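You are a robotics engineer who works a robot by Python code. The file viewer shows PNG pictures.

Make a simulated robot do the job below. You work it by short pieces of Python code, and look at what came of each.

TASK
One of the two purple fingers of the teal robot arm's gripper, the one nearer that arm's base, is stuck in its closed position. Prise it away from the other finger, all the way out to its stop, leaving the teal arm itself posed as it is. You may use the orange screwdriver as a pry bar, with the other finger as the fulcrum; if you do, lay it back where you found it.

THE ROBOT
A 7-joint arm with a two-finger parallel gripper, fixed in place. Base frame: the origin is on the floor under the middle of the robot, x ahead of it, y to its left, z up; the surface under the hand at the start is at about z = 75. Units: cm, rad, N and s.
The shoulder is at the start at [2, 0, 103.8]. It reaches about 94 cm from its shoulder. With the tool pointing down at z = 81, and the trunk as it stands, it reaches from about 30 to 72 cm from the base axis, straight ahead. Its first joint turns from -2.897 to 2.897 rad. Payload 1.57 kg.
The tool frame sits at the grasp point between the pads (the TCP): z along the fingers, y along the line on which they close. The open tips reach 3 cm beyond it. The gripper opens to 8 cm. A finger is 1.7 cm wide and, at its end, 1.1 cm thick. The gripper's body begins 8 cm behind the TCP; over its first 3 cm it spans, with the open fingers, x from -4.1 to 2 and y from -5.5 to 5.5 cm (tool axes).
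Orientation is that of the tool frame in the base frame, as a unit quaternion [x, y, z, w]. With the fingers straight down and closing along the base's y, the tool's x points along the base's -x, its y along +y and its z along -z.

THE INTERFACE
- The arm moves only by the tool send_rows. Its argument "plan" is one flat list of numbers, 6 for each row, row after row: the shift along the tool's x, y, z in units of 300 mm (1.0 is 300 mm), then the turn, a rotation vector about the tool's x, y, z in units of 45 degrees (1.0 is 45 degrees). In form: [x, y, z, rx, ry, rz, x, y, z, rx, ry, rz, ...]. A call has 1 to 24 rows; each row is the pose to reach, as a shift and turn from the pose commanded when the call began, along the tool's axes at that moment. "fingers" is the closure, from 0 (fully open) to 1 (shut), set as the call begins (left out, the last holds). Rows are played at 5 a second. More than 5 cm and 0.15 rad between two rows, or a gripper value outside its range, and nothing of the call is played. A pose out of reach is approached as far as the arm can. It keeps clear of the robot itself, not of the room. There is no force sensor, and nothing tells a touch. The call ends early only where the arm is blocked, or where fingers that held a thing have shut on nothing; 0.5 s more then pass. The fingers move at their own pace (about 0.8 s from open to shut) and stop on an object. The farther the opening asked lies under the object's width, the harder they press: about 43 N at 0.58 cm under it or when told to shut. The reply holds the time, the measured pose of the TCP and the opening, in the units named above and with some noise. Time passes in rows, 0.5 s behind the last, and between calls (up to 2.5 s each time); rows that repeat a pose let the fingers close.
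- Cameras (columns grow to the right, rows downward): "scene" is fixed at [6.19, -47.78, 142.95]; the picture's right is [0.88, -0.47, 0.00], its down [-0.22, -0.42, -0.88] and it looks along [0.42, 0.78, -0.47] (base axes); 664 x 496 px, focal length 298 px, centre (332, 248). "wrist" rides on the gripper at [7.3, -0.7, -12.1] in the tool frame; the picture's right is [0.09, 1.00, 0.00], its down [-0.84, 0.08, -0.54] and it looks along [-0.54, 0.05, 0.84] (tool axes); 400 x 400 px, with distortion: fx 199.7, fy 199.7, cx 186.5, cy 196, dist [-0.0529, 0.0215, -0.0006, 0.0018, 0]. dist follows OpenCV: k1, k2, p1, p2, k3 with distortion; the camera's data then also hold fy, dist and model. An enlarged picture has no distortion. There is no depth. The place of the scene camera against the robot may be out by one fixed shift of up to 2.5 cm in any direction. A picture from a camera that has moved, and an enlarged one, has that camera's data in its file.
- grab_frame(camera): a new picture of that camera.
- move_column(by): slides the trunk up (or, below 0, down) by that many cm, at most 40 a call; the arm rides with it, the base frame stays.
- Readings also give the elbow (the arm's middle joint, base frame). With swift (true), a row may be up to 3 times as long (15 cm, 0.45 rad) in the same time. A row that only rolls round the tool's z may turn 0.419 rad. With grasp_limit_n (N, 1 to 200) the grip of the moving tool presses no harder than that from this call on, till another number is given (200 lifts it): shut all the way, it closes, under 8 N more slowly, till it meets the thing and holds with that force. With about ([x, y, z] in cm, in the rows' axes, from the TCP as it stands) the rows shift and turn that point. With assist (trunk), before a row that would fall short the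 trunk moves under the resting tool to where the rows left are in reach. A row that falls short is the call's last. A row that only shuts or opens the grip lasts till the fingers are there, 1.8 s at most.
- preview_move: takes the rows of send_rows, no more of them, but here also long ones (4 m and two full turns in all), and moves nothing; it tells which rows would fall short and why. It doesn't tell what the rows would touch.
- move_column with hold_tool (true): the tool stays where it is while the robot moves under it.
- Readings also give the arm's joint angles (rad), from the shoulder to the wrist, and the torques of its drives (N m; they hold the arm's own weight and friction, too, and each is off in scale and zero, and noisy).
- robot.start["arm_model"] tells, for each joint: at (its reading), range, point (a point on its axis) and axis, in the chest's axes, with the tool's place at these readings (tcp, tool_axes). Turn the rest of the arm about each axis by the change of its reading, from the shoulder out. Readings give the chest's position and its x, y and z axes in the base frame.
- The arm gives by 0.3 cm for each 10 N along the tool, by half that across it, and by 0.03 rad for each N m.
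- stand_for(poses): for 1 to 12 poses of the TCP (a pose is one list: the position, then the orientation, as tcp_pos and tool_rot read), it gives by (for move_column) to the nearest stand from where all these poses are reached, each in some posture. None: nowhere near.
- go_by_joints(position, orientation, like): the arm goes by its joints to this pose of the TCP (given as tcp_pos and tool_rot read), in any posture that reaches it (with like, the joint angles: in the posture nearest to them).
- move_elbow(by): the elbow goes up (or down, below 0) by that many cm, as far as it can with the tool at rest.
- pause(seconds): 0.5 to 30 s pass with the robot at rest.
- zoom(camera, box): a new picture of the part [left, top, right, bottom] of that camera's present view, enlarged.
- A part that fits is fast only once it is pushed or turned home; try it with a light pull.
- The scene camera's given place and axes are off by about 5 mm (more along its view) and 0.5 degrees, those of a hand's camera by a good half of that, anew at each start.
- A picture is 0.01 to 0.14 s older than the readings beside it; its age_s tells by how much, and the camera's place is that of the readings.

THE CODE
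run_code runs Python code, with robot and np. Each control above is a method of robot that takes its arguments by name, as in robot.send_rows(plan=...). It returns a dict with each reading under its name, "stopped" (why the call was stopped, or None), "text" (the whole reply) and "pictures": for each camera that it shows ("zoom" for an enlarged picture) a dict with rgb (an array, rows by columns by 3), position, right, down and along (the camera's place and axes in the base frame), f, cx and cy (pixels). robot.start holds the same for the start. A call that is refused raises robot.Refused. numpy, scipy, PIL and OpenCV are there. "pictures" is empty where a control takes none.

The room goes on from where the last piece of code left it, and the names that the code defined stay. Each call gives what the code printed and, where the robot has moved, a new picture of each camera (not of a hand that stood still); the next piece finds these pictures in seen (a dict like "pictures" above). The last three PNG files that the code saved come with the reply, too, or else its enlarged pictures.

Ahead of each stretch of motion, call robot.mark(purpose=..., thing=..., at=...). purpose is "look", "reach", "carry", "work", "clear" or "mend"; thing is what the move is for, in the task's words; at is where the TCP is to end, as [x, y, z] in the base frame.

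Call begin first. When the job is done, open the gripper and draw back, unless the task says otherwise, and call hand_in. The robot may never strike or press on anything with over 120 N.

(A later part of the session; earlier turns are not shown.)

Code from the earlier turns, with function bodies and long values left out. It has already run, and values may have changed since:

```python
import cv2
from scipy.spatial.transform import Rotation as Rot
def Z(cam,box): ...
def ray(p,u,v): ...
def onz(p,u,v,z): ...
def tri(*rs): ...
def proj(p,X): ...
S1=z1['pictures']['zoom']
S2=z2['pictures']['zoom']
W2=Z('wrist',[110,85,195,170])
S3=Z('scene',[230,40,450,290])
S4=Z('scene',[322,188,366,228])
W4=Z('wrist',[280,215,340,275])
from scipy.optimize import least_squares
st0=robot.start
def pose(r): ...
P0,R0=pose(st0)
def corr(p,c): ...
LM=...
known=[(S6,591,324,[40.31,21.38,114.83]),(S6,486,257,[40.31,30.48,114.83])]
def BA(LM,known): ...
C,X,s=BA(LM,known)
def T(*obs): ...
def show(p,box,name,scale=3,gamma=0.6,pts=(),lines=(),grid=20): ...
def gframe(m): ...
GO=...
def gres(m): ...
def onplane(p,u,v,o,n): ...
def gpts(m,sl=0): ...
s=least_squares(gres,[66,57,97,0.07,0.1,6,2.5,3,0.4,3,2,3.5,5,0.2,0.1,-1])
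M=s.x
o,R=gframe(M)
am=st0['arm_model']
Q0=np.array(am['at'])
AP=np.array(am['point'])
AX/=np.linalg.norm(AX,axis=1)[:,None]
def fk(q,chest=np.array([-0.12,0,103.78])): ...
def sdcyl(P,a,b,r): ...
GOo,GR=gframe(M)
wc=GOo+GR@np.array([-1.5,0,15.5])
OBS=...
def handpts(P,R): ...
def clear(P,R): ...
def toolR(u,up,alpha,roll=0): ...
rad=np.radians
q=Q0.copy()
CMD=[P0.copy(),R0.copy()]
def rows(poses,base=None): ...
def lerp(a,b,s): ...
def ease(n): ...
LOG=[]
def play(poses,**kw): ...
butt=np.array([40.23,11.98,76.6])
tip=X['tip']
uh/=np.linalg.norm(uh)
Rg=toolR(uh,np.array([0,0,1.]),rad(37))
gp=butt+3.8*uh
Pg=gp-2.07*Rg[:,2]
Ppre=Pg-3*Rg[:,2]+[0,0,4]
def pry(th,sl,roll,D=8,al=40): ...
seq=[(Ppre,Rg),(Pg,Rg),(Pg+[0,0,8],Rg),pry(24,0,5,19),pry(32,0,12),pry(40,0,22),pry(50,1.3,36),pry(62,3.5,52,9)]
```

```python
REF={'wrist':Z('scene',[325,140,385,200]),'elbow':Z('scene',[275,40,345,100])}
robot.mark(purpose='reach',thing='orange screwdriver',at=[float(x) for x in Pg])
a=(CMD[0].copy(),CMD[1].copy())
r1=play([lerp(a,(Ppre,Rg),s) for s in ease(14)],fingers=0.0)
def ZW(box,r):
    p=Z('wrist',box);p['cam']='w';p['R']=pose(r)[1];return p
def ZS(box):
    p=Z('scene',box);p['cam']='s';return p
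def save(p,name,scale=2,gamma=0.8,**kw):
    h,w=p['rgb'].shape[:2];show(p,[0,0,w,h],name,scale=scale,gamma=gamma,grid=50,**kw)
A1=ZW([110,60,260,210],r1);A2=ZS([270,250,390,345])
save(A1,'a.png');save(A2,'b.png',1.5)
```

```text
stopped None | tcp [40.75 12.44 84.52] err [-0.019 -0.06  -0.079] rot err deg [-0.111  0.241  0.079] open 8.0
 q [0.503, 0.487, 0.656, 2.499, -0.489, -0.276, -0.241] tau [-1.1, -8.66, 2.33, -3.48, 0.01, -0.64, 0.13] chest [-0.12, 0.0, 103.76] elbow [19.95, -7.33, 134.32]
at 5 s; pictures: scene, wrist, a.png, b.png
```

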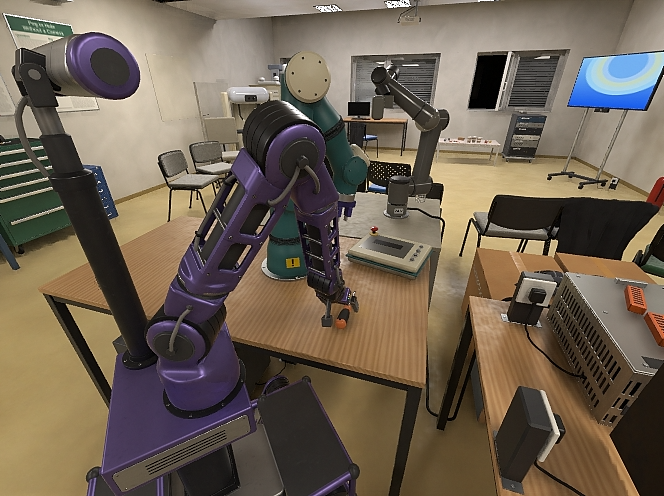

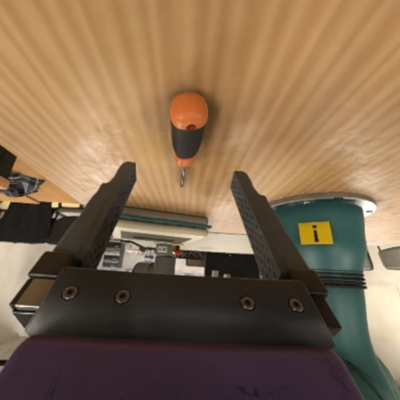

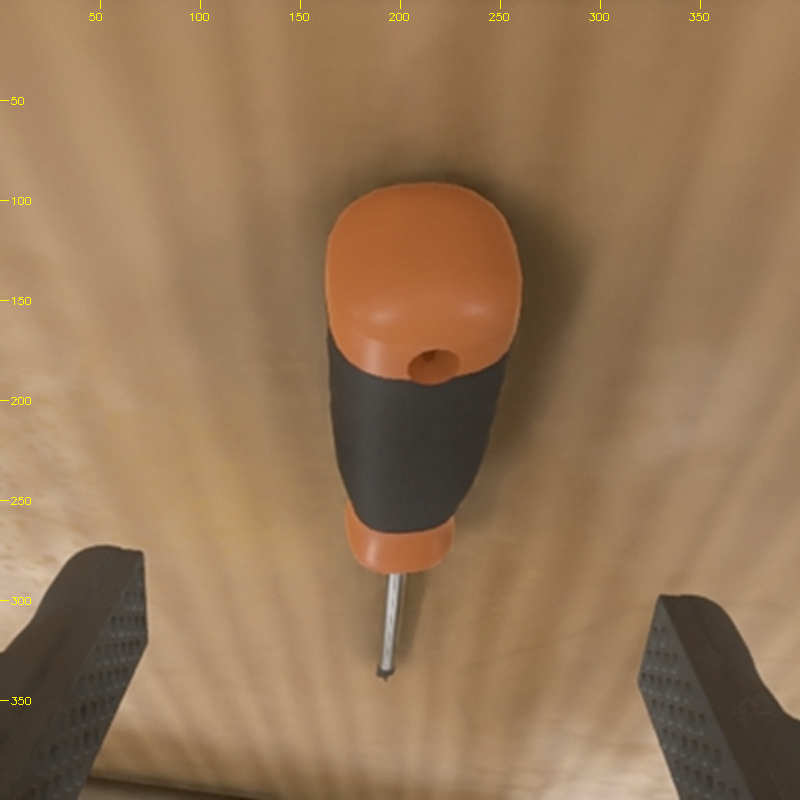

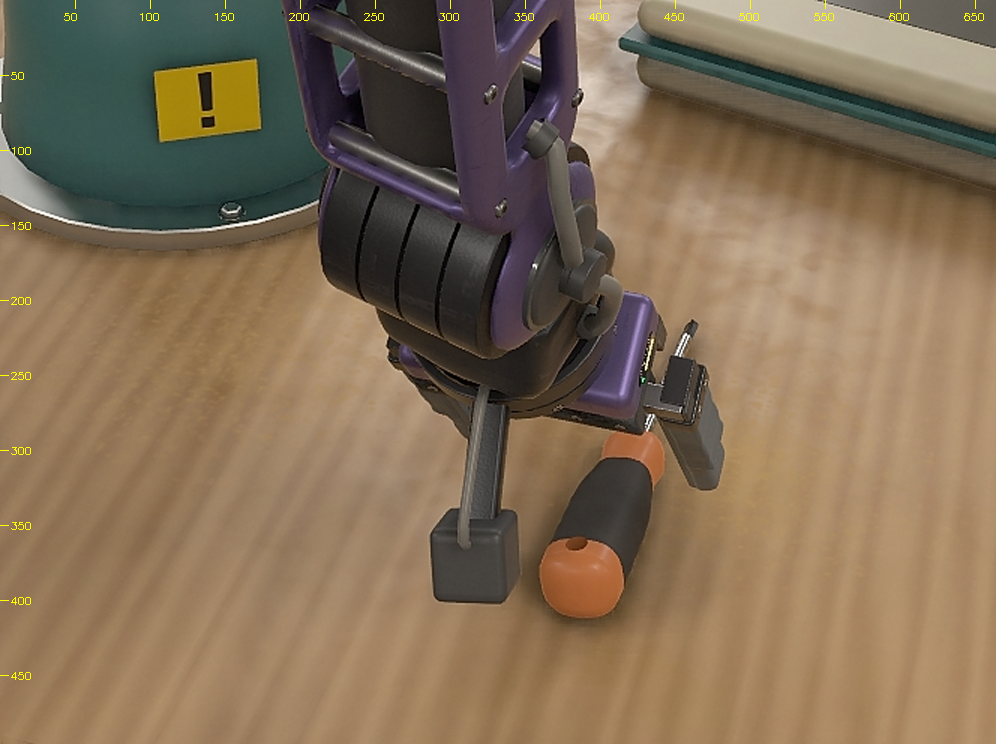

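```python
A3=ZW([270,175,380,265],r1)
save(A3,'a.png',2.5,pts=[proj(corr(A3,C),X[n]) for n in('lTL','lTR','lBL','lBR','f1','f2','f3')])
P1,R1=pose(r1)
for n,uv in(('hole',(216.5,183)),('tip',(192.5,339.5))):print(n,proj(corr(A1,C),X[n]),uv)
for y in(-4,4):print(proj(corr(A1,C),P1+R1@[0.85,y,3]),proj(corr(A1,C),P1+R1@[-0.85,y,3]))
print(A1['f'])
A4=ZW([115,200,215,275],r1);save(A4,'b.png',2.5)
```

```text
hole [217.447 179.815] (216.5, 183)
tip [190.921 336.169] (192.5, 339.5)
[ 77.626 269.063] [ 79.698 317.635]
[331.9   291.104] [320.538 337.448]
519.4
at 5 s; pictures: a.png, b.png
```

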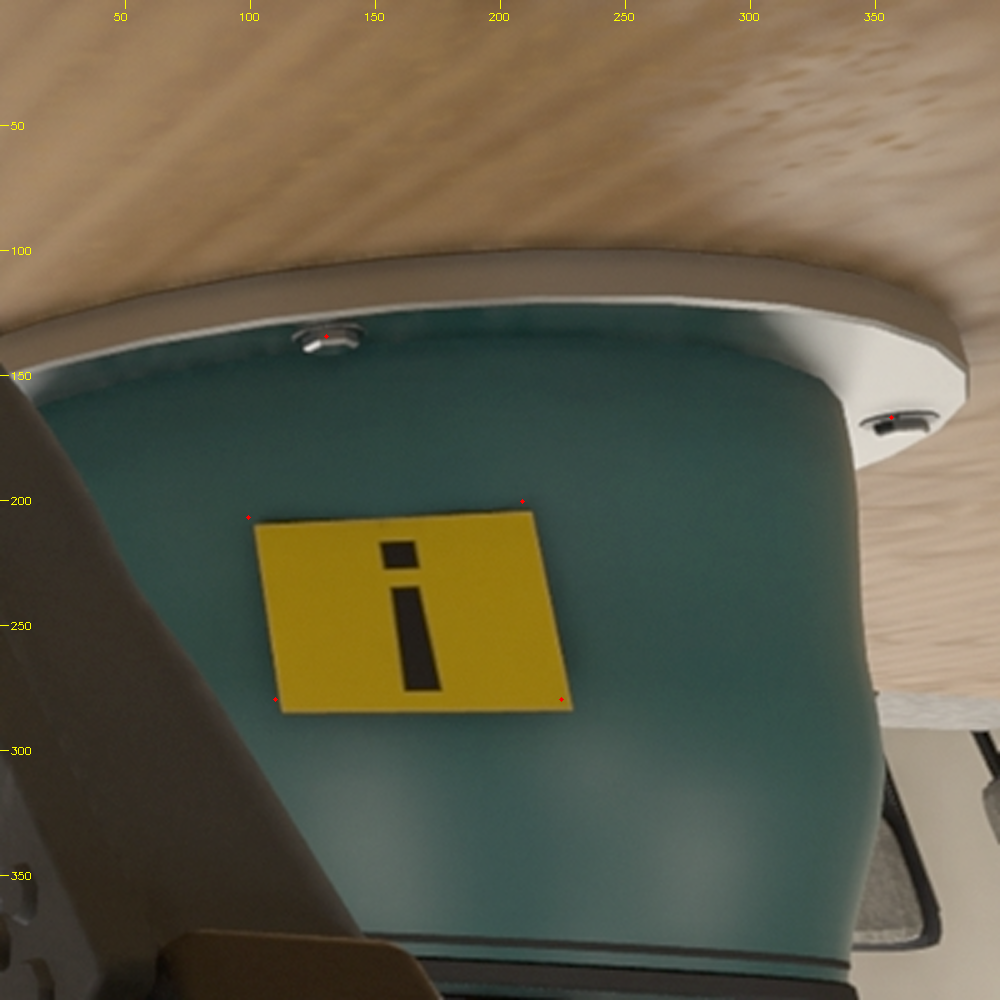

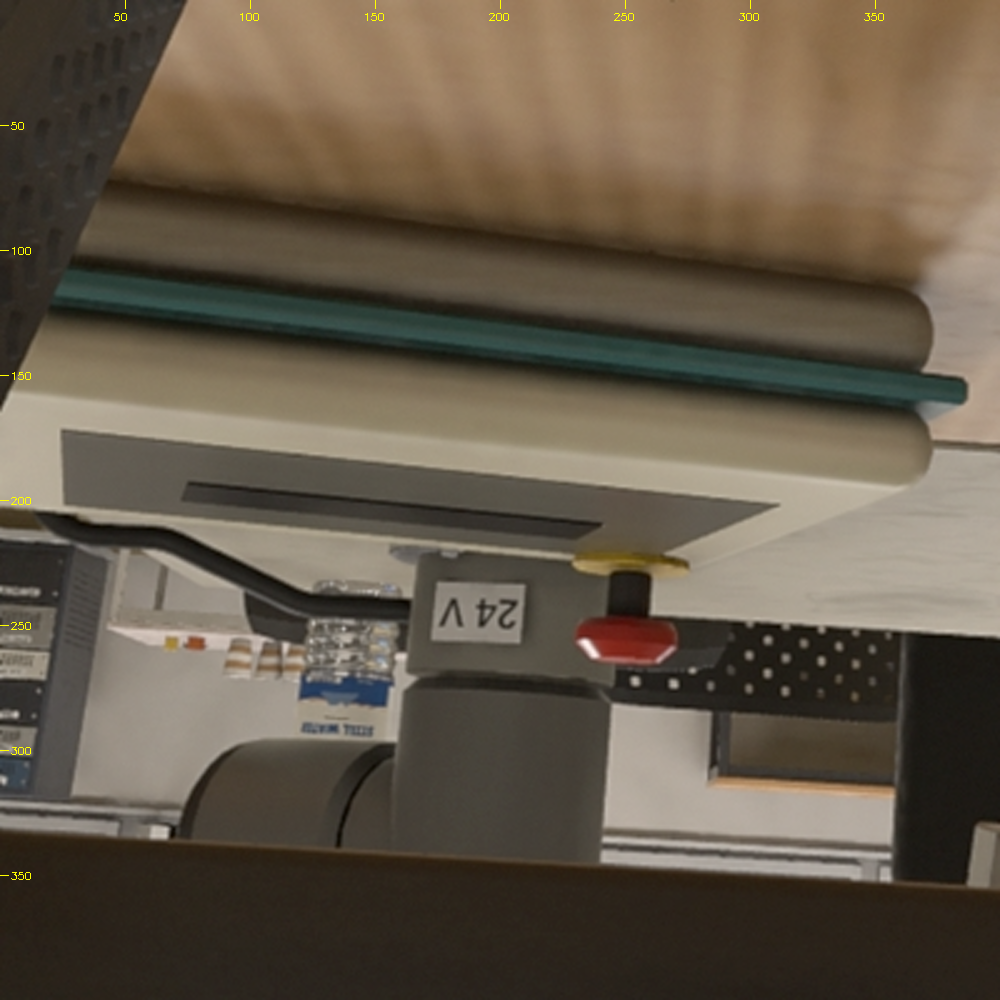

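```python
for n,ob in {'hole':(A1,216.5,183),'tip':(A1,192.5,339.5),'lBR':(A3,101.6,210),'lBL':(A3,213,204.4),'lTR':(A3,112.8,285),'lTL':(A3,229.4,284),
 'f2':(A3,132,140),'f1':(A3,361,173),'s1':(A4,24.5,171.6),'s2':(A4,25.5,201.5),'i1':(A4,75.2,193),'i2':(A4,72.4,200.4),'i3':(A4,242,209),'i4':(A4,226,215)}.items(): LM[n].append(ob)
known2=known+[(A1,(71.5+330+74+319)/4,(275.5+297.5+321+342)/4,P1+R1@[0,-0.03,3])]
C,X,s=BA(LM,known2);print(C,s.cost)
for n in('tip','hole','f1','f2','f3','bR','s1'):print(n,X[n])
s=least_squares(gres,M);M=s.x;print(M,np.degrees(M[3:5]),s.fun.std());GOo,GR=gframe(M)
print('handle rear centre',T((A1,212,140),(S2,301.5,380),(W2,99,89)))
print('flange bottom/top', [onplane(A3,230,v,np.array([40.9,54.7,0])+12.3*np.array([-0.5,-0.866,0]),np.array([-0.5,-0.866,0])) for v in(99,119)])
for y in(-4,4):print(proj(corr(A1,C),P1+R1@[0.85,y,3]),proj(corr(A1,C),P1+R1@[-0.85,y,3]))
```

```text
[-0.149 -0.116 -2.176  0.001  0.001  0.005  0.234  0.217  0.181  0.003
  0.002  0.002] 14.168841154972098
tip [54.658 26.156 75.621]
hole [41.059 13.087 78.065]
f1 [29.903 56.571 76.486]
f2 [38.709 43.651 76.591]
f3 [51.542 52.478 76.48 ]
bR [ 46.798  46.196 107.878]
s1 [79.023 29.406 80.839]
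[67.535 57.125 95.952  0.08   0.198  6.029  2.442  2.973  0.401  3.24
  2.245  3.475  4.539  0.295  0.128 -1.51 ] [ 4.561 11.355] 0.7643813467482937
handle rear centre (array([41.071, 12.71 , 76.62 ]), [0.07, 0.06, 0.01])
flange bottom/top [array([34.304, 44.306, 75.04 ]), array([34.475, 44.207, 76.113])]
[ 72.852 273.032] [ 75.229 321.623]
[328.549 295.142] [317.353 341.547]
at 5 s; pictures: none, as the robot has not moved
```

```python
hc=np.array([41.07,12.71,76.62]);tip0=X['tip'].copy()
uh=(tip0-hc)*[1,1,0];uh/=np.linalg.norm(uh)
Rg=toolR(uh,np.array([0,0,1.]),rad(37))
gp=hc+2.6*uh;gp[2]=76.5
Pg=gp-(78.32-76.5)/np.cos(rad(37))*Rg[:,2];print(Pg)
robot.mark(purpose='reach',thing='orange screwdriver',at=[float(x) for x in Pg])
a=(CMD[0].copy(),CMD[1].copy())
r2=play([lerp(a,(Pg,Rg),s) for s in ease(6)],fingers=0.3)
r3=play([(Pg,Rg)],fingers=1.0)
B1=ZW([110,120,260,270],r3);B2=ZS([270,260,390,355])
save(B1,'a.png');save(B2,'b.png',1.5)
```

```text
[41.943 13.574 78.32 ]
stopped None | tcp [42.03 13.56 78.37] err [ 0.087 -0.014  0.05 ] rot err deg [ 0.137  0.108 -0.007] open 5.62
 q [0.304, 0.686, 0.456, 2.428, -0.398, -0.428, -0.384] tau [-0.94, -12.04, 2.56, -1.85, -0.07, -0.57, 0.11] chest [-0.12, 0.0, 103.76] elbow [26.63, -6.17, 129.48]
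stopped None | tcp [42.   13.57 78.37] err [ 0.057 -0.004  0.05 ] rot err deg [ 0.137  0.108 -0.007] open 3.21
 q [0.302, 0.686, 0.456, 2.429, -0.396, -0.428, -0.384] tau [-1.66, -11.52, 2.82, -1.76, -0.16, -0.56, 0.13] chest [-0.12, 0.0, 103.76] elbow [26.39, -6.11, 129.58]
at 7 s; pictures: scene, wrist, a.png, b.png
```

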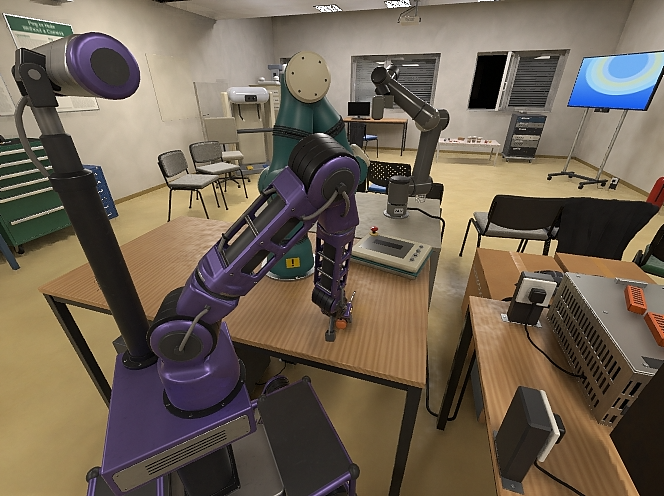

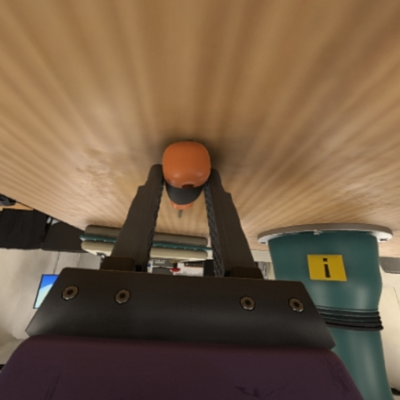

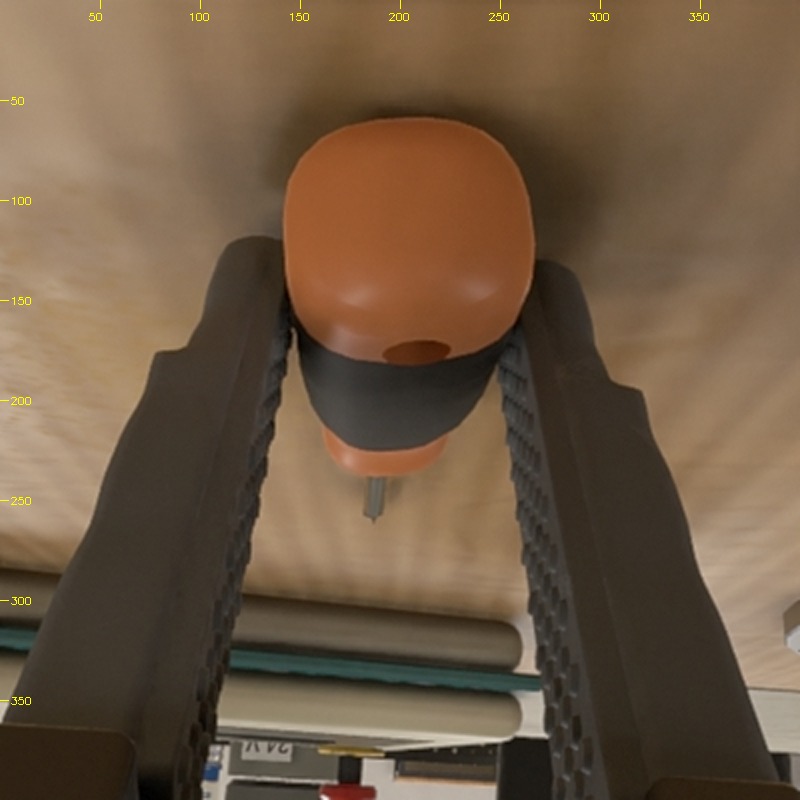

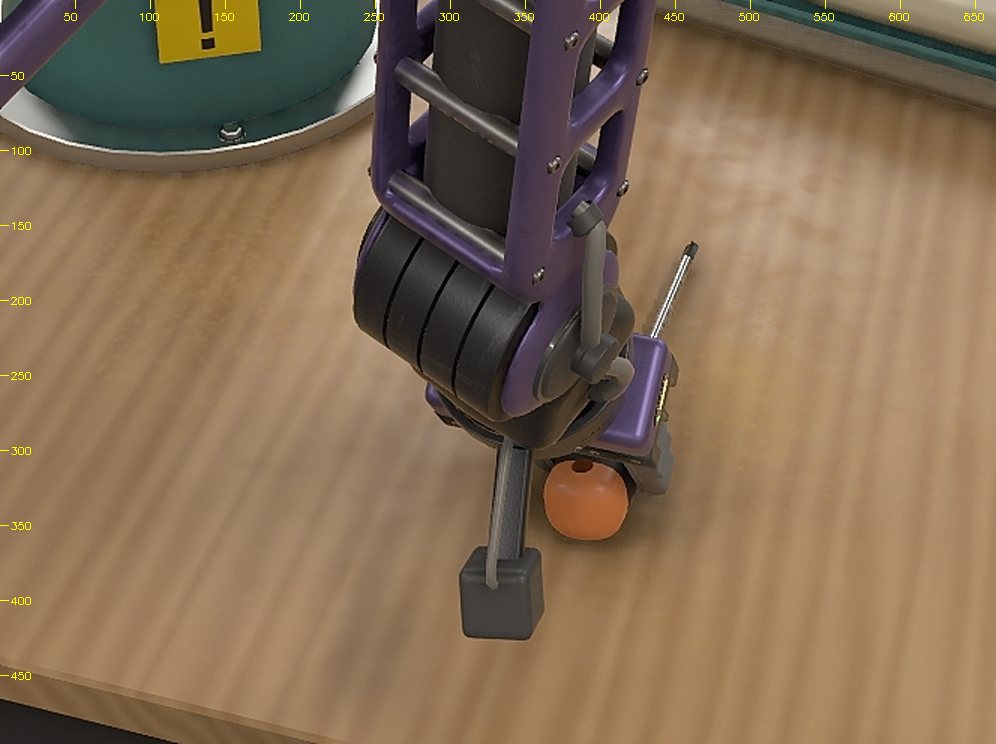

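```python
P3,R3=pose(r3)
tw,e=T((B1,187,261),(B2,462.5,160.5));hw,e2=T((B1,208.3,175.5),(B2,388,310));print(tw,e,hw,e2)
tipT=R3.T@(tw-P3);hcT=R3.T@(hc+(hw-X['hole'])*0.5-P3);print('tipT',tipT,'hcT',hcT)
def setS():
    global uT,ST
    uT=(tipT-hcT)/np.linalg.norm(tipT-hcT);y=np.array([0,1.,0]);y-=uT*(y@uT);y/=np.linalg.norm(y)
    ST=np.c_[uT,y,np.cross(uT,y)]
setS();print(uT,np.degrees(np.arcsin(uT[2])),np.linalg.norm(tipT-hcT))
def sdpose(tipG,th,roll):
    u=np.array([np.sin(rad(th)),np.cos(rad(th)),0]);n=np.array([-np.cos(rad(th)),np.sin(rad(th)),0])
    Rs=GR@np.c_[u,n,[0,0,1]]@Rot.from_rotvec([rad(roll),0,0]).as_matrix()
    Rt=Rs@ST.T;return GOo+GR@np.array(tipG)-Rt@tipT,Rt
def U(th): return np.array([np.sin(rad(th)),np.cos(rad(th)),0])
CZ=np.array([0,0,-2.5])
pre=sdpose(CZ-4.5*U(22),22,6)
print(pre[0],clear(*pre),np.linalg.norm(pre[0]-22.5*pre[1][:,2]-[1.9,0,103.8]))
for th,d,ro in((23,0,7),(26,3,9),(32,6,13)):
    p=sdpose(CZ+d*U(th),th,ro);print(p[0],clear(*p),np.linalg.norm(p[0]-22.5*p[1][:,2]-[1.9,0,103.8]))
def bez(pts,s):
    pts=[np.array(p,float) for p in pts]
    while len(pts)>1: pts=[a+(b-a)*s for a,b in zip(pts,pts[1:])]
    return pts[0]
uw=GR@U(22)
ctrl=[Pg,Pg+[0,0,13],pre[0]-9*uw,pre[0]]
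path=[(bez(ctrl,s),lerp((Pg,Rg),pre,np.clip((s-0.08)/0.85,0,1))[1]) for s in ease(16)]
print(max(np.linalg.norm(a[0]-b[0]) for a,b in zip(path,path[1:])),min(clear(*p)[1][0] for p in path))
pv=robot.preview_move(plan=rows(path))['text'];print(pv)
if 'every row' in pv and max(e)<0.3:
    robot.mark(purpose='carry',thing='orange screwdriver',at=[float(x) for x in pre[0]])
    r4=play(path)
    D1=ZW([135,170,225,260],r4);D2=ZS([305,170,385,240])
    save(D1,'a.png',2.5,0.6);save(D2,'b.png',1.5)
```

```text
[54.766 26.434 75.533] [0.06, 0.06] [41.386 13.267 77.847] [0.02, 0.02]
tipT [-12.762   0.157  13.177] hcT [ 1.987 -0.014  0.83 ]
[-0.767  0.009  0.642] 39.93241614836844 19.235008316916993
[60.95  35.371 97.008] ('shoulder', (np.float64(14.1), 4)) 64.38220090488541
[61.997 39.746 96.724] ('shoulder', (np.float64(11.9), 4)) 66.87133080473008
[62.242 42.828 96.617] ('wrist', (np.float64(9.3), 4)) 68.10566896021552
[62.265 46.062 96.535] ('wrist', (np.float64(6.3), 4)) 69.0296376040953
3.890008951065033 14.1
every row is in reach
stopped None | tcp [61.1  35.48 96.99] err [ 0.15   0.109 -0.018] rot err deg [-0.097 -0.063  0.062] open 3.21
 q [0.168, 1.176, 1.227, 1.093, -0.52, 1.033, -0.501] tau [-1.48, -19.01, 8.18, -4.15, 0.64, -0.36, 0.1] chest [-0.01, -0.01, 103.68] elbow [35.82, -2.49, 116.09]
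at 10 s; pictures: scene, wrist, a.png, b.png
```

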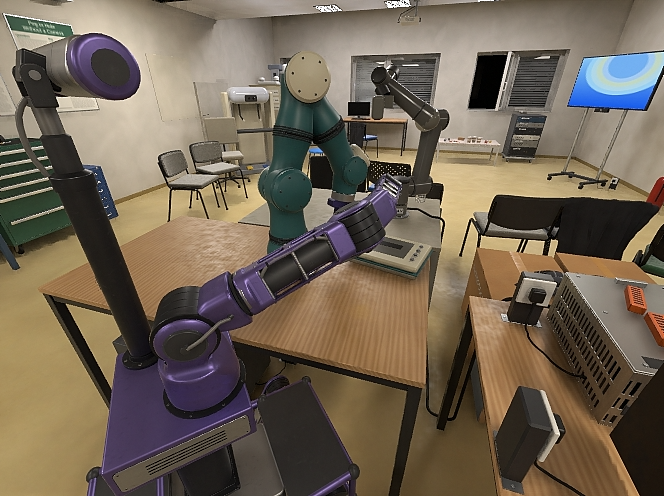

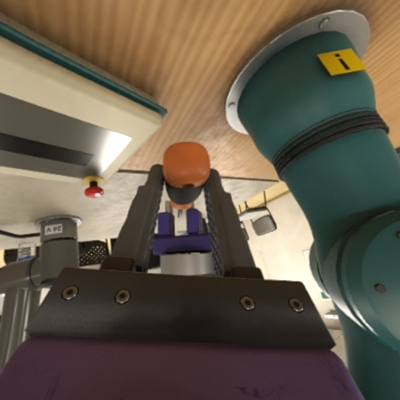

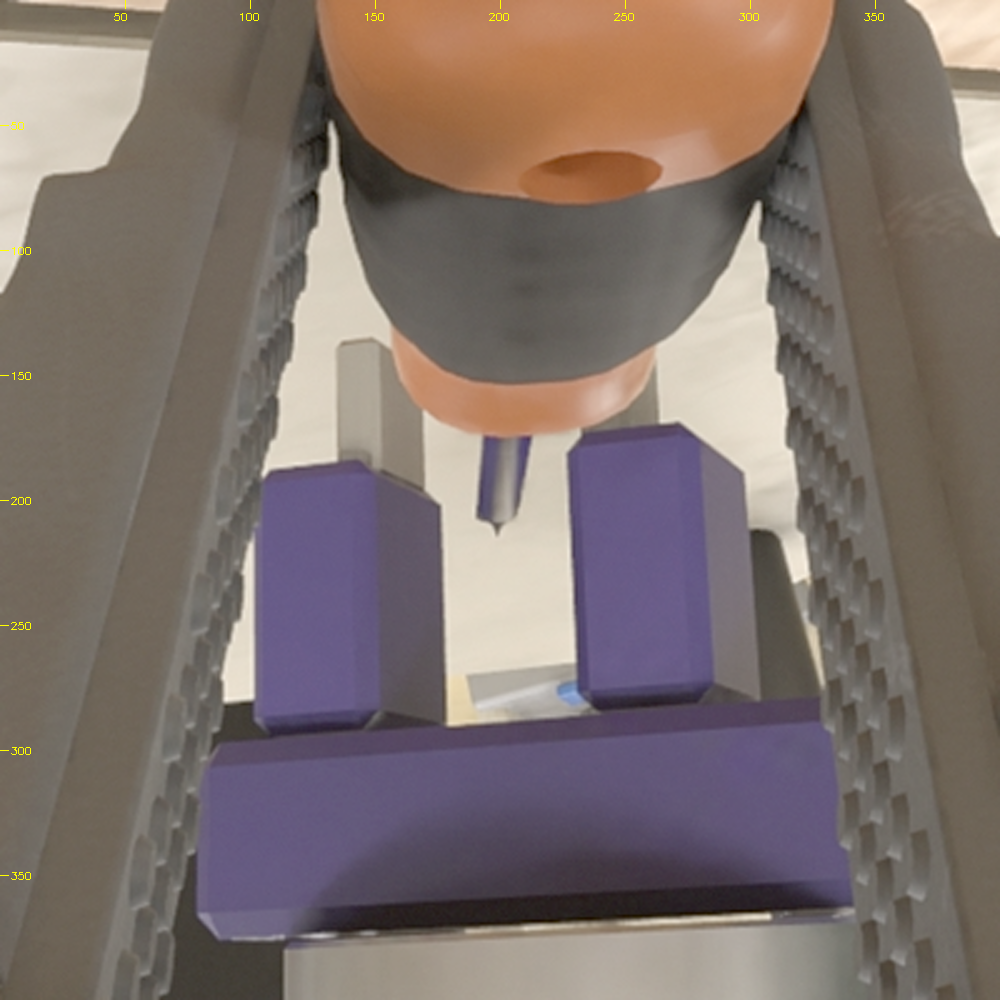

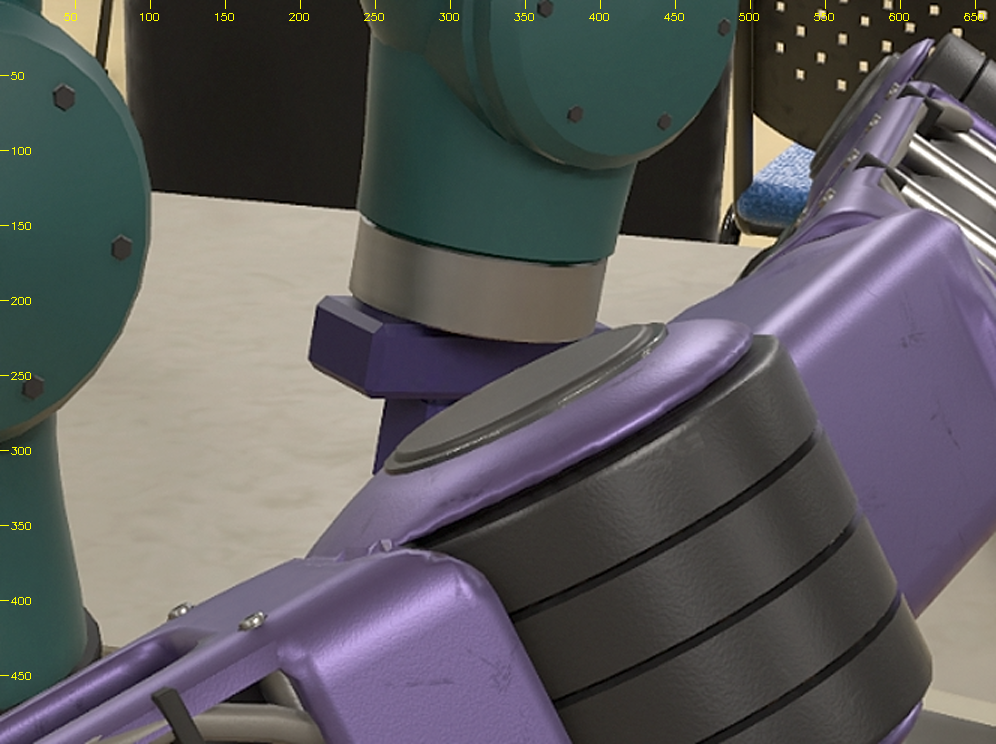

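```python
GD=[(D1,'2_nb',150.4,189.6),(D1,'2_fb',176.4,202),(D1,'2_nt',152.4,284),(D1,'2_eb',106.4,192),(D1,'2_et',106,288),
(D1,'1_nb',279.2,175.2),(D1,'1_fb',297.6,189.2),(D1,'1_nt',285.2,273.2),(D1,'1_eb',233.2,178),(D1,'1_et',237.6,276.8),(D1,'b_eb',86.8,306.8),(D1,'b_et',86.4,365.6)]
G=gpts(M)
for p,n,u,v in GD:print(n,proj(corr(p,C),GOo+GR@G[n])-[u,v])
P4,R4=pose(r4);print('tip',proj(corr(D1,C),P4+R4@tipT),(199,214),D1['f'])
GO0=list(GO)
def gres2(x):
    m=x[:16];o,R=gframe(m);P=gpts(m);r=[]
    for p,n,u,v in GO0: r+=list(proj(corr(p,C),o+x[16:19]+R@np.array(P[n]))-[u,v])
    for p,n,u,v in GD: r+=list(proj(corr(p,C),o+R@np.array(P[n]))-[u,v])
    return np.r_[r,x[16:19]/0.3]
s=least_squares(gres2,np.r_[M,0,0,0]);print(s.x,np.degrees(s.x[3:5]),s.fun.std())
M2=s.x[:16].copy()
```

```text
2_nb [-1.274  0.738]
2_fb [-0.842  0.75 ]
2_nt [-1.82  0.74]
2_eb [-3.595  2.046]
2_et [-3.237 -0.249]
1_nb [-1.027  0.105]
1_fb [-0.992  0.123]
1_nt [-1.131  0.573]
1_eb [-4.631  1.317]
1_et [-4.853  0.228]
b_eb [-4.805  1.716]
b_et [-4.823  0.503]
tip [200.289 213.843] (199, 214) 879.2
[67.469 57.28  95.912  0.078  0.197  6.003  2.445  2.979  0.4    3.285
  2.209  3.559  4.578  0.336  0.069 -1.531  0.071 -0.155  0.037] [ 4.473 11.309] 0.7847279333191491
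at 10 s; pictures: none, as the robot has not moved
```

```python
M=M2.copy();M[9]=3.27;M[11]=3.5;M[13]=0.3;GOo,GR=gframe(M);G=gpts(M)
ins=[]
for s_ in ease(9):
    d=-4.5+s_*11.0;th=np.interp(d,[-4.5,2.5,6.5],[22,25,32]);ro=6+8*s_
    ins.append(sdpose(CZ+d*U(th),th,ro))
pv=robot.preview_move(plan=rows(ins))['text'];print(pv)
def overlay(p,sl=0,off=np.zeros(3)):
    G=gpts(M,sl);return [proj(corr(p,C),GOo+off+GR@G[n]) for n in G]
if 'every row' in pv:
    robot.mark(purpose='work',thing='orange screwdriver, into the gap between the purple fingers',at=[float(x) for x in ins[-1][0]])
    r5=play(ins)
    E1=ZW([125,170,235,280],r5);E2=ZS([325,140,385,200])
    P5,R5=pose(r5)
    save(E1,'a.png',2.5,0.6,pts=overlay(E1)+[proj(corr(E1,C),P5+R5@tipT)]);save(E2,'b.png',1.2)
```

```text
every row is in reach
stopped None | tcp [62.45 46.66 96.37] err [ 0.016  0.007 -0.055] rot err deg [0.009 0.166 0.119] open 3.21
 q [-0.192, 1.274, 1.121, 0.66, -0.483, 1.096, -0.29] tau [-0.03, -22.51, 5.68, -4.1, 0.47, -0.51, 0.17] chest [-0.02, -0.0, 103.68] elbow [35.72, 10.01, 112.74]
at 12 s; pictures: scene, wrist, a.png, b.png
```

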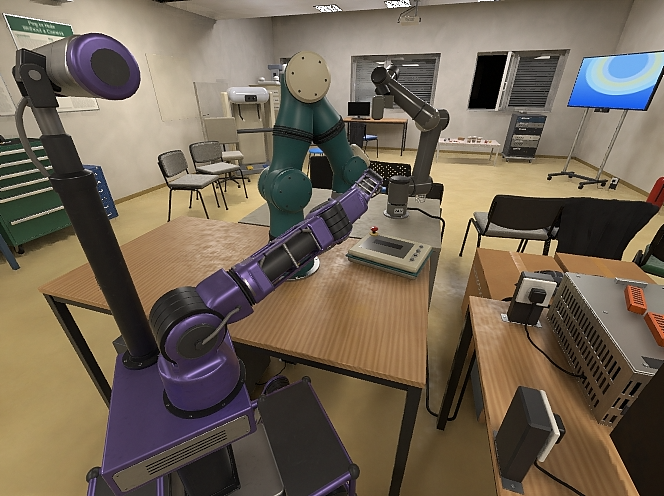

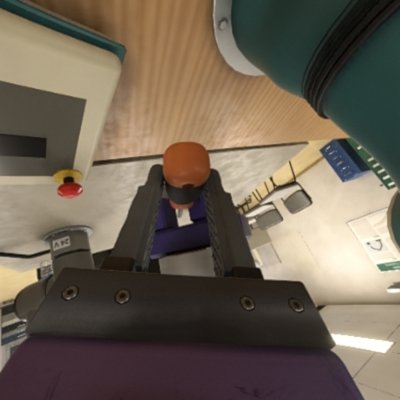

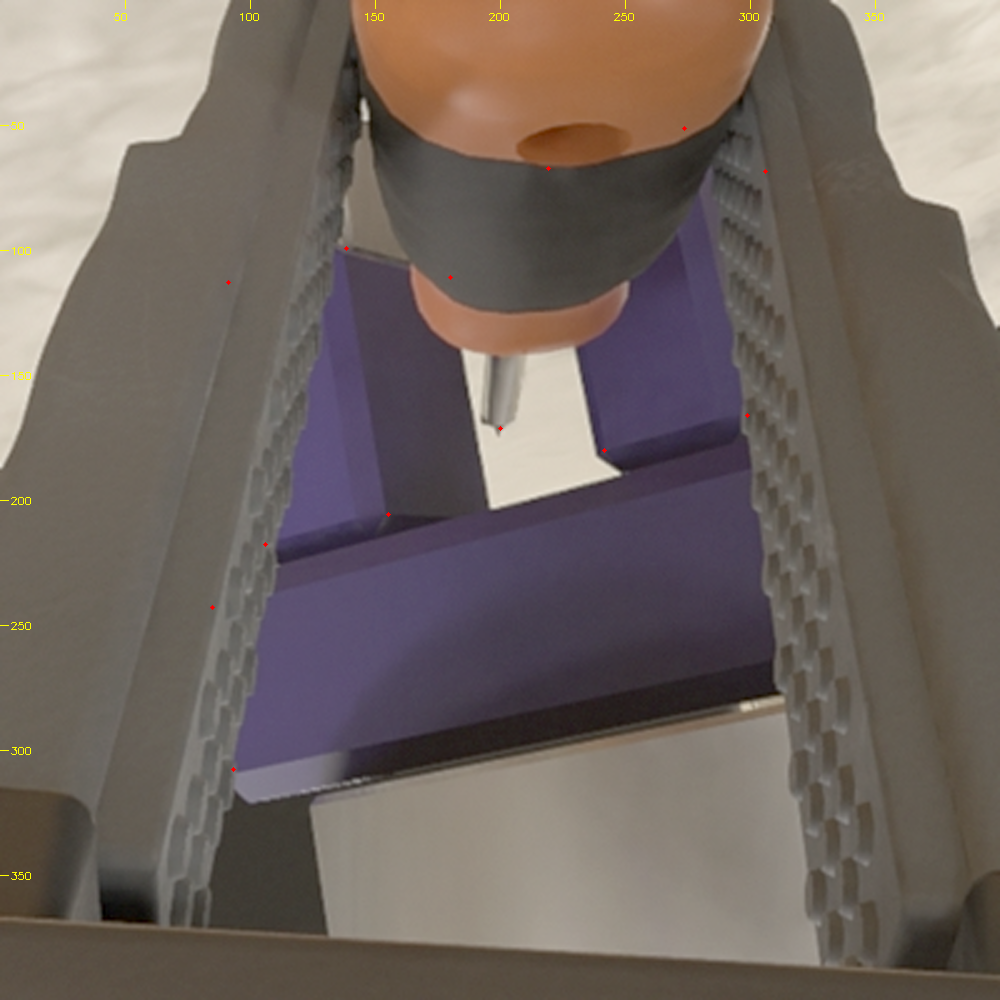

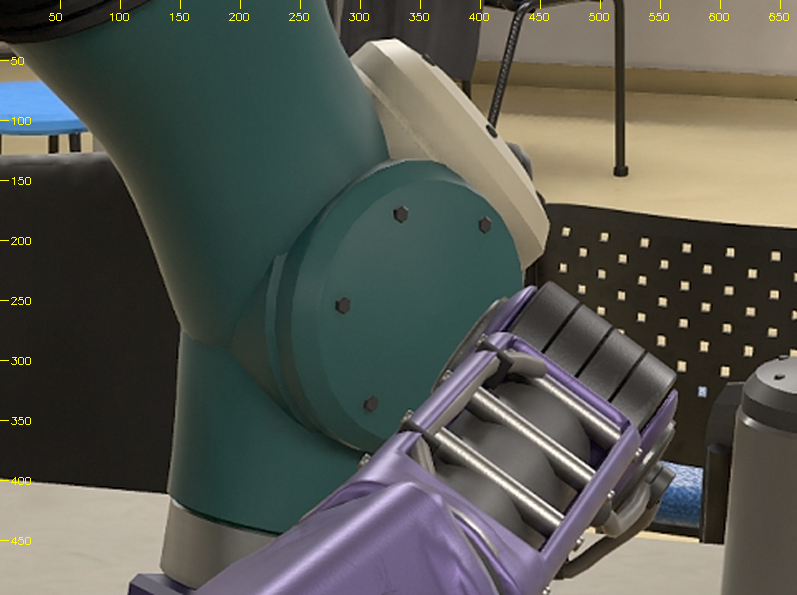

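```python
g_,w_=M[9],M[11]
def slof(th,cf=0.3):
    t=np.tan(rad(th));return max(0,w_*t-2*cf*min(t,1)+0.6/np.cos(rad(th))-g_)
def pryp(th,extra=0):
    sl=slof(th);u=U(th)
    E=np.array([-g_/2-sl,-w_/2,0]);mid=np.array([-sl/2,0,0])
    D=np.interp(th,[32,40,58,64],[1.05,1.0,1.45,0.6])+extra
    d=(E-mid)@u-D+9.9
    return sdpose(CZ+mid+d*u,th,np.interp(th,[32,42,50,59,63],[14,29,39,50,54]))
for th in(32,40,45,48,52,55,58,60,62):
    p=pryp(th);print(th,round(slof(th),2),p[0],clear(*p),round(np.linalg.norm(p[0]-22.5*p[1][:,2]-[1.9,0,103.8]),1))
def tealshift():
    out={}
    for k,box,win in(('wrist',[325,140,385,200],(300,25,420,200)),('elbow',[275,40,345,100],(170,90,480,400))):
        p=Z('scene',box);a=REF[k]['rgb'][win[1]:win[3],win[0]:win[2]]
        m=cv2.matchTemplate(p['rgb'],a,cv2.TM_CCOEFF_NORMED);_,v,_,l=cv2.minMaxLoc(m)
        out[k]=(l[0]-win[0],l[1]-win[1],round(v,3))
    return out
print(tealshift())
seq=[pryp(32+16*s_) for s_ in np.sin(np.arange(1,11)/10*np.pi/2)]
pv=robot.preview_move(plan=rows(seq))['text'];print(pv)
if 'every row' in pv:
    robot.mark(purpose='work',thing='stuck purple finger',at=[float(x) for x in pryp(59)[0]])
    r6=play(seq)
    print(tealshift())
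    F1=ZW([125,170,235,280],r6);F2=ZS([280,140,400,230])
    P6,R6=pose(r6)
    save(F1,'a.png',2.5,0.6,pts=overlay(F1,slof(48))+[proj(corr(F1,C),P6+R6@tipT)]);save(F2,'b.png',1.2)
```

```text
32 0 [62.434 46.652 96.425] ('wrist', (np.float64(5.8), 4)) 69.5
40 0 [61.309 47.243 96.502] ('wrist', (np.float64(5.4), 4)) 68.4
45 0.48 [60.176 47.445 96.612] ('wrist', (np.float64(5.8), 4)) 66.8
48 0.91 [59.368 47.566 96.699] ('wrist', (np.float64(6.3), 4)) 65.6
52 1.58 [58.197 47.755 96.824] ('shoulder', (np.float64(5.7), 10)) 63.7
55 2.17 [57.232 47.917 96.929] ('shoulder', (np.float64(4.9), 10)) 62.2
58 2.86 [56.171 48.094 97.047] ('shoulder', (np.float64(4.0), 10)) 60.5
60 3.39 [55.665 48.413 97.085] ('shoulder', (np.float64(3.4), 10)) 59.7
62 3.99 [55.104 48.721 97.138] ('shoulder', (np.float64(2.8), 10)) 58.8
{'wrist': (0, 0, 1.0), 'elbow': (-26, 96, 0.556)}
every row is in reach
stopped None | tcp [59.38 47.48 96.73] err [ 0.012 -0.086  0.031] rot err deg [ 0.302 -0.021  0.337] open 3.2
 q [-0.028, 1.222, 1.143, 1.011, -0.325, 0.805, 0.099] tau [0.58, -20.48, 7.16, -4.59, 0.43, -0.17, 0.39] chest [-0.01, -0.0, 103.68] elbow [36.23, 4.3, 114.59]
{'wrist': (0, 0, 0.999), 'elbow': (-26, 96, 0.557)}
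at 15 s; pictures: scene, wrist, a.png, b.png
```

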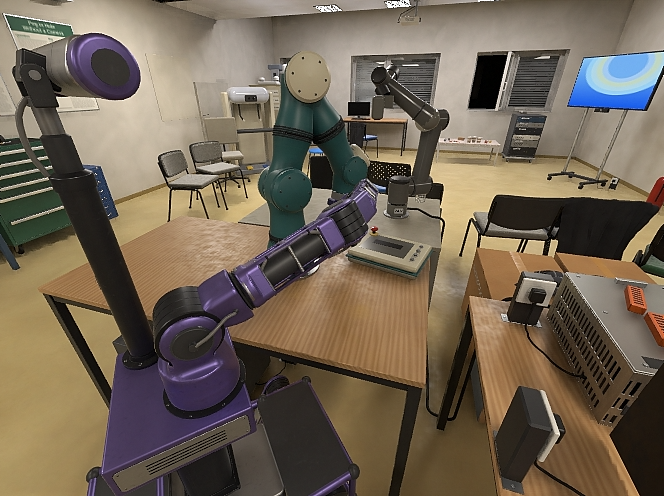

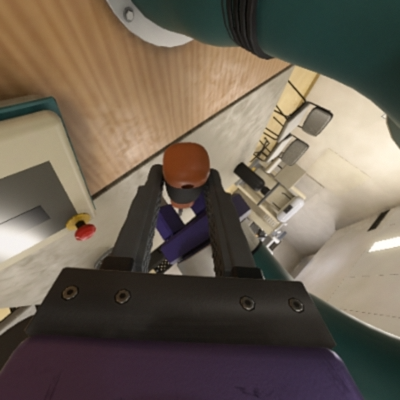

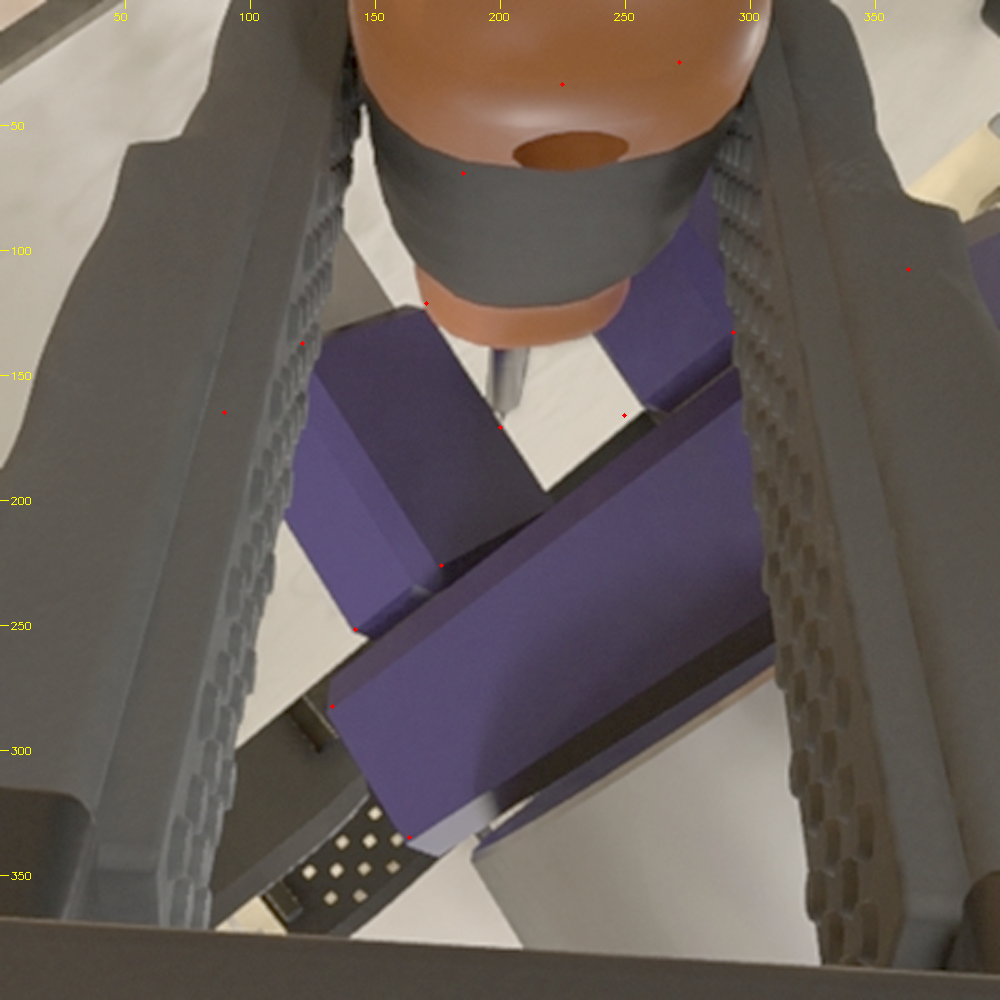

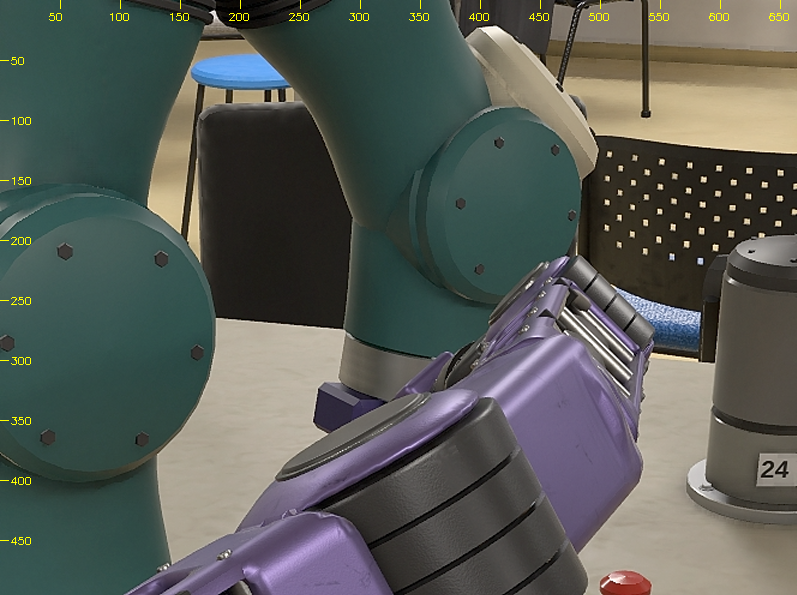

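```python
def fitsl(p,obs):
    def f(x):
        G=gpts(M,x[0]);return np.concatenate([proj(corr(p,C),GOo+GR@G[n])+x[1:3]-[u,v] for n,u,v in obs])
    s=least_squares(f,[1,0,0]);return s.x,s.fun
print(fitsl(F1,[('1_et',258,163),('2_nt',176.4,226.5),('2_et',142,252.5),('b_eb',132,283),('b_et',163,336)]))
REF['elbow']=Z('scene',[275,40,345,100])
def pryp(th,extra=0):
    sl=slof(th,np.interp(th,[48,53],[0.3,0.08]));u=U(th)
    E=np.array([-g_/2-sl,-w_/2,0]);mid=np.array([-sl/2,0,0])
    D=np.interp(th,[48,57,60,64],[1.2,1.3,0.8,0.0])+extra
    d=(E-mid)@u-D+9.9
    return sdpose(CZ+mid+d*u,th,np.interp(th,[32,42,50,59,63],[14,29,39,50,54])),sl,d-(np.array([g_/2,w_/2,0])-mid)@u
for th in(48,52,55,57,58,60):print(th,pryp(th)[0][0],pryp(th)[1:],clear(*pryp(th)[0]))
seq=[pryp(48+9*s_)[0] for s_ in ease(8)]
pv=robot.preview_move(plan=rows(seq))['text'];print(pv)
if 'every row' in pv:
    robot.mark(purpose='work',thing='stuck purple finger',at=[float(x) for x in seq[-1][0]])
    r7=play(seq)
    print(tealshift())
    H1=ZW([125,170,235,280],r7);H2=ZS([280,140,400,230]);H3=ZW([130,130,290,290],r7)
    P7,R7=pose(r7)
    save(H1,'a.png',2.5,0.6,pts=overlay(H1,3.0)+[proj(corr(H1,C),P7+R7@tipT)]);save(H2,'b.png',1.2)
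```

```text
(array([ 1.284, -0.04 ,  1.213]), array([-1.361, -1.7  , -0.115,  0.636,  0.135,  0.453,  0.6  ,  0.721,
        0.741, -0.11 ]))
48 [59.368 47.566 96.699] (np.float64(0.9138297318209401), np.float64(3.248851461862791)) ('wrist', (np.float64(6.3), 4))
52 [57.965 47.686 96.872] (np.float64(1.9363572599654213), np.float64(2.3980748839445716)) ('shoulder', (np.float64(5.5), 10))
55 [56.954 47.847 96.985] (np.float64(2.6145861009700586), np.float64(1.7943339605893498)) ('shoulder', (np.float64(4.6), 10))
57 [56.276 47.981 97.059] (np.float64(3.0611744486170376), np.float64(1.3839937068641972)) ('shoulder', (np.float64(4.1), 10))
58 [56.059 48.155 97.068] (np.float64(3.3034188005235925), np.float64(1.3373739428275604)) ('shoulder', (np.float64(3.8), 10))
60 [55.592 48.496 97.098] (np.float64(3.8321778264910686), np.float64(1.1993335800641858)) ('shoulder', (np.float64(3.3), 10))
every row is in reach
stopped None | tcp [56.53 47.85 97.01] err [ 0.254 -0.131 -0.049] rot err deg [-0.009 -0.439 -0.258] open 3.2
 q [0.08, 1.166, 1.162, 1.306, -0.293, 0.504, 0.33] tau [-3.01, -17.79, 9.78, -1.78, 0.9, 0.68, 0.31] chest [0.03, 0.03, 103.75] elbow [35.83, 0.31, 116.61]
{'wrist': (0, 0, 0.999), 'elbow': (0, 0, 0.996)}
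at 16 s; pictures: scene, wrist, a.png, b.png
```

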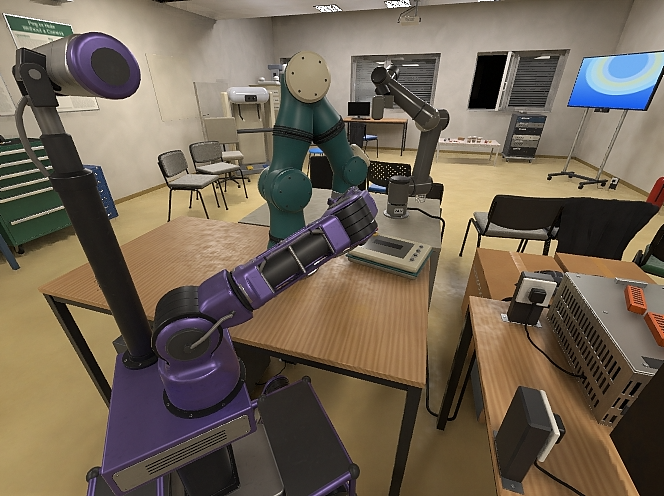

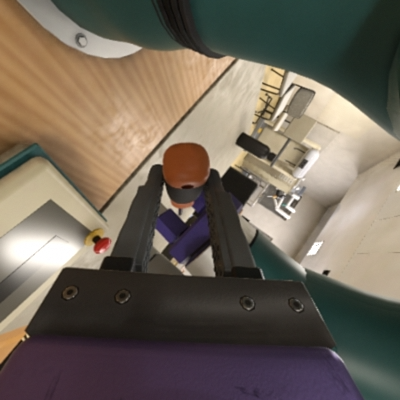

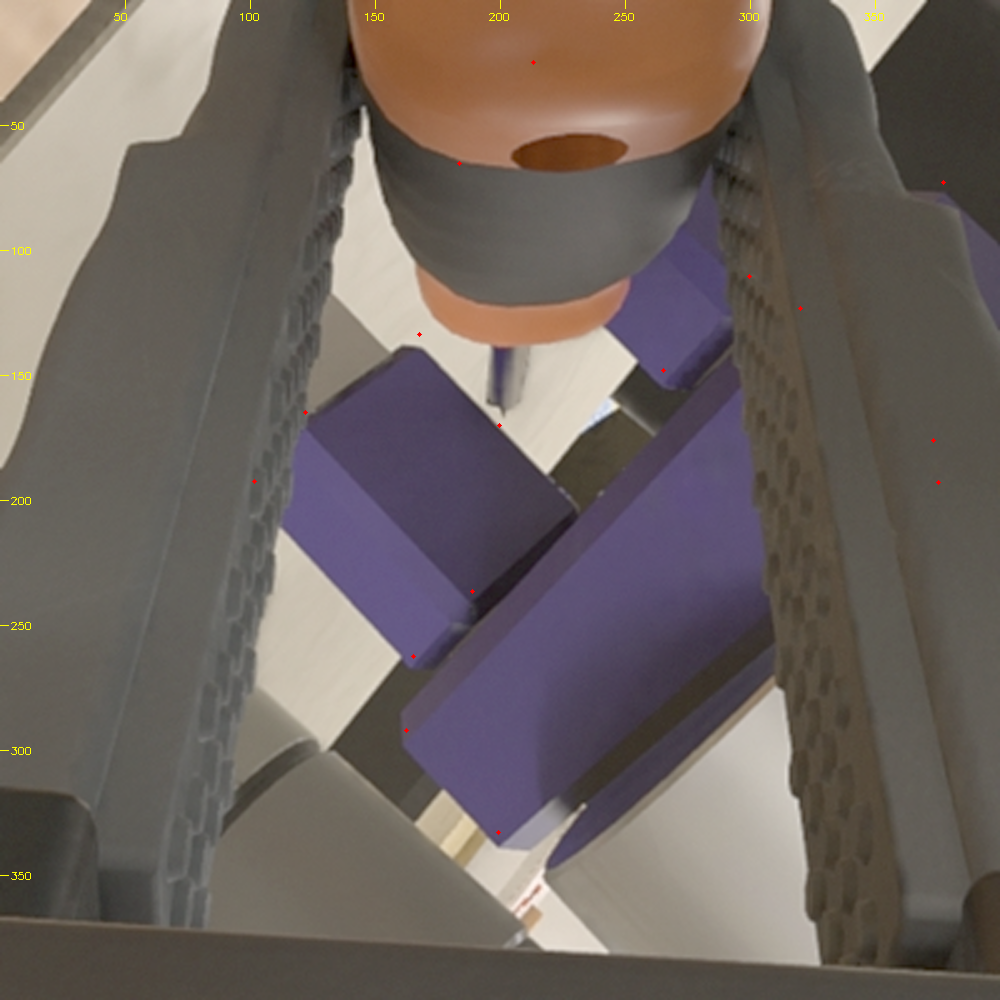

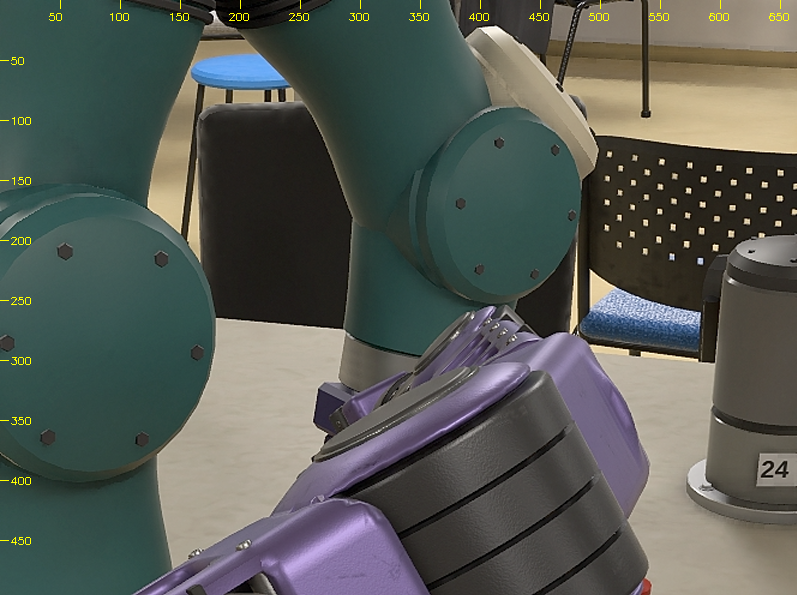

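```python
J1=ZW([150,185,220,255],r7)
seq=[pryp(57+1.2*s_)[0] for s_ in (0.35,0.75,1)]
robot.mark(purpose='work',thing='stuck purple finger, against its stop',at=[float(x) for x in seq[-1][0]])
r8=play(seq);print(tealshift())
J2=ZW([150,185,220,255],r8)
save(J1,'a.png',2.5,0.55,pts=overlay(J1,3.0));save(J2,'b.png',2.5,0.55,pts=overlay(J2,3.0))
```

```text
stopped None | tcp [56.45 47.85 97.11] err [ 0.436 -0.339  0.04 ] rot err deg [ 0.05  -0.615  0.053] open 3.19
 q [0.089, 1.166, 1.164, 1.326, -0.286, 0.473, 0.34] tau [-5.62, -18.04, 11.61, -0.89, 1.29, 0.72, 0.45] chest [0.04, 0.02, 103.75] elbow [35.97, 0.27, 116.41]
{'wrist': (0, 0, 0.998), 'elbow': (0, 0, 0.996)}
at 17 s; pictures: scene, wrist, a.png, b.png
```

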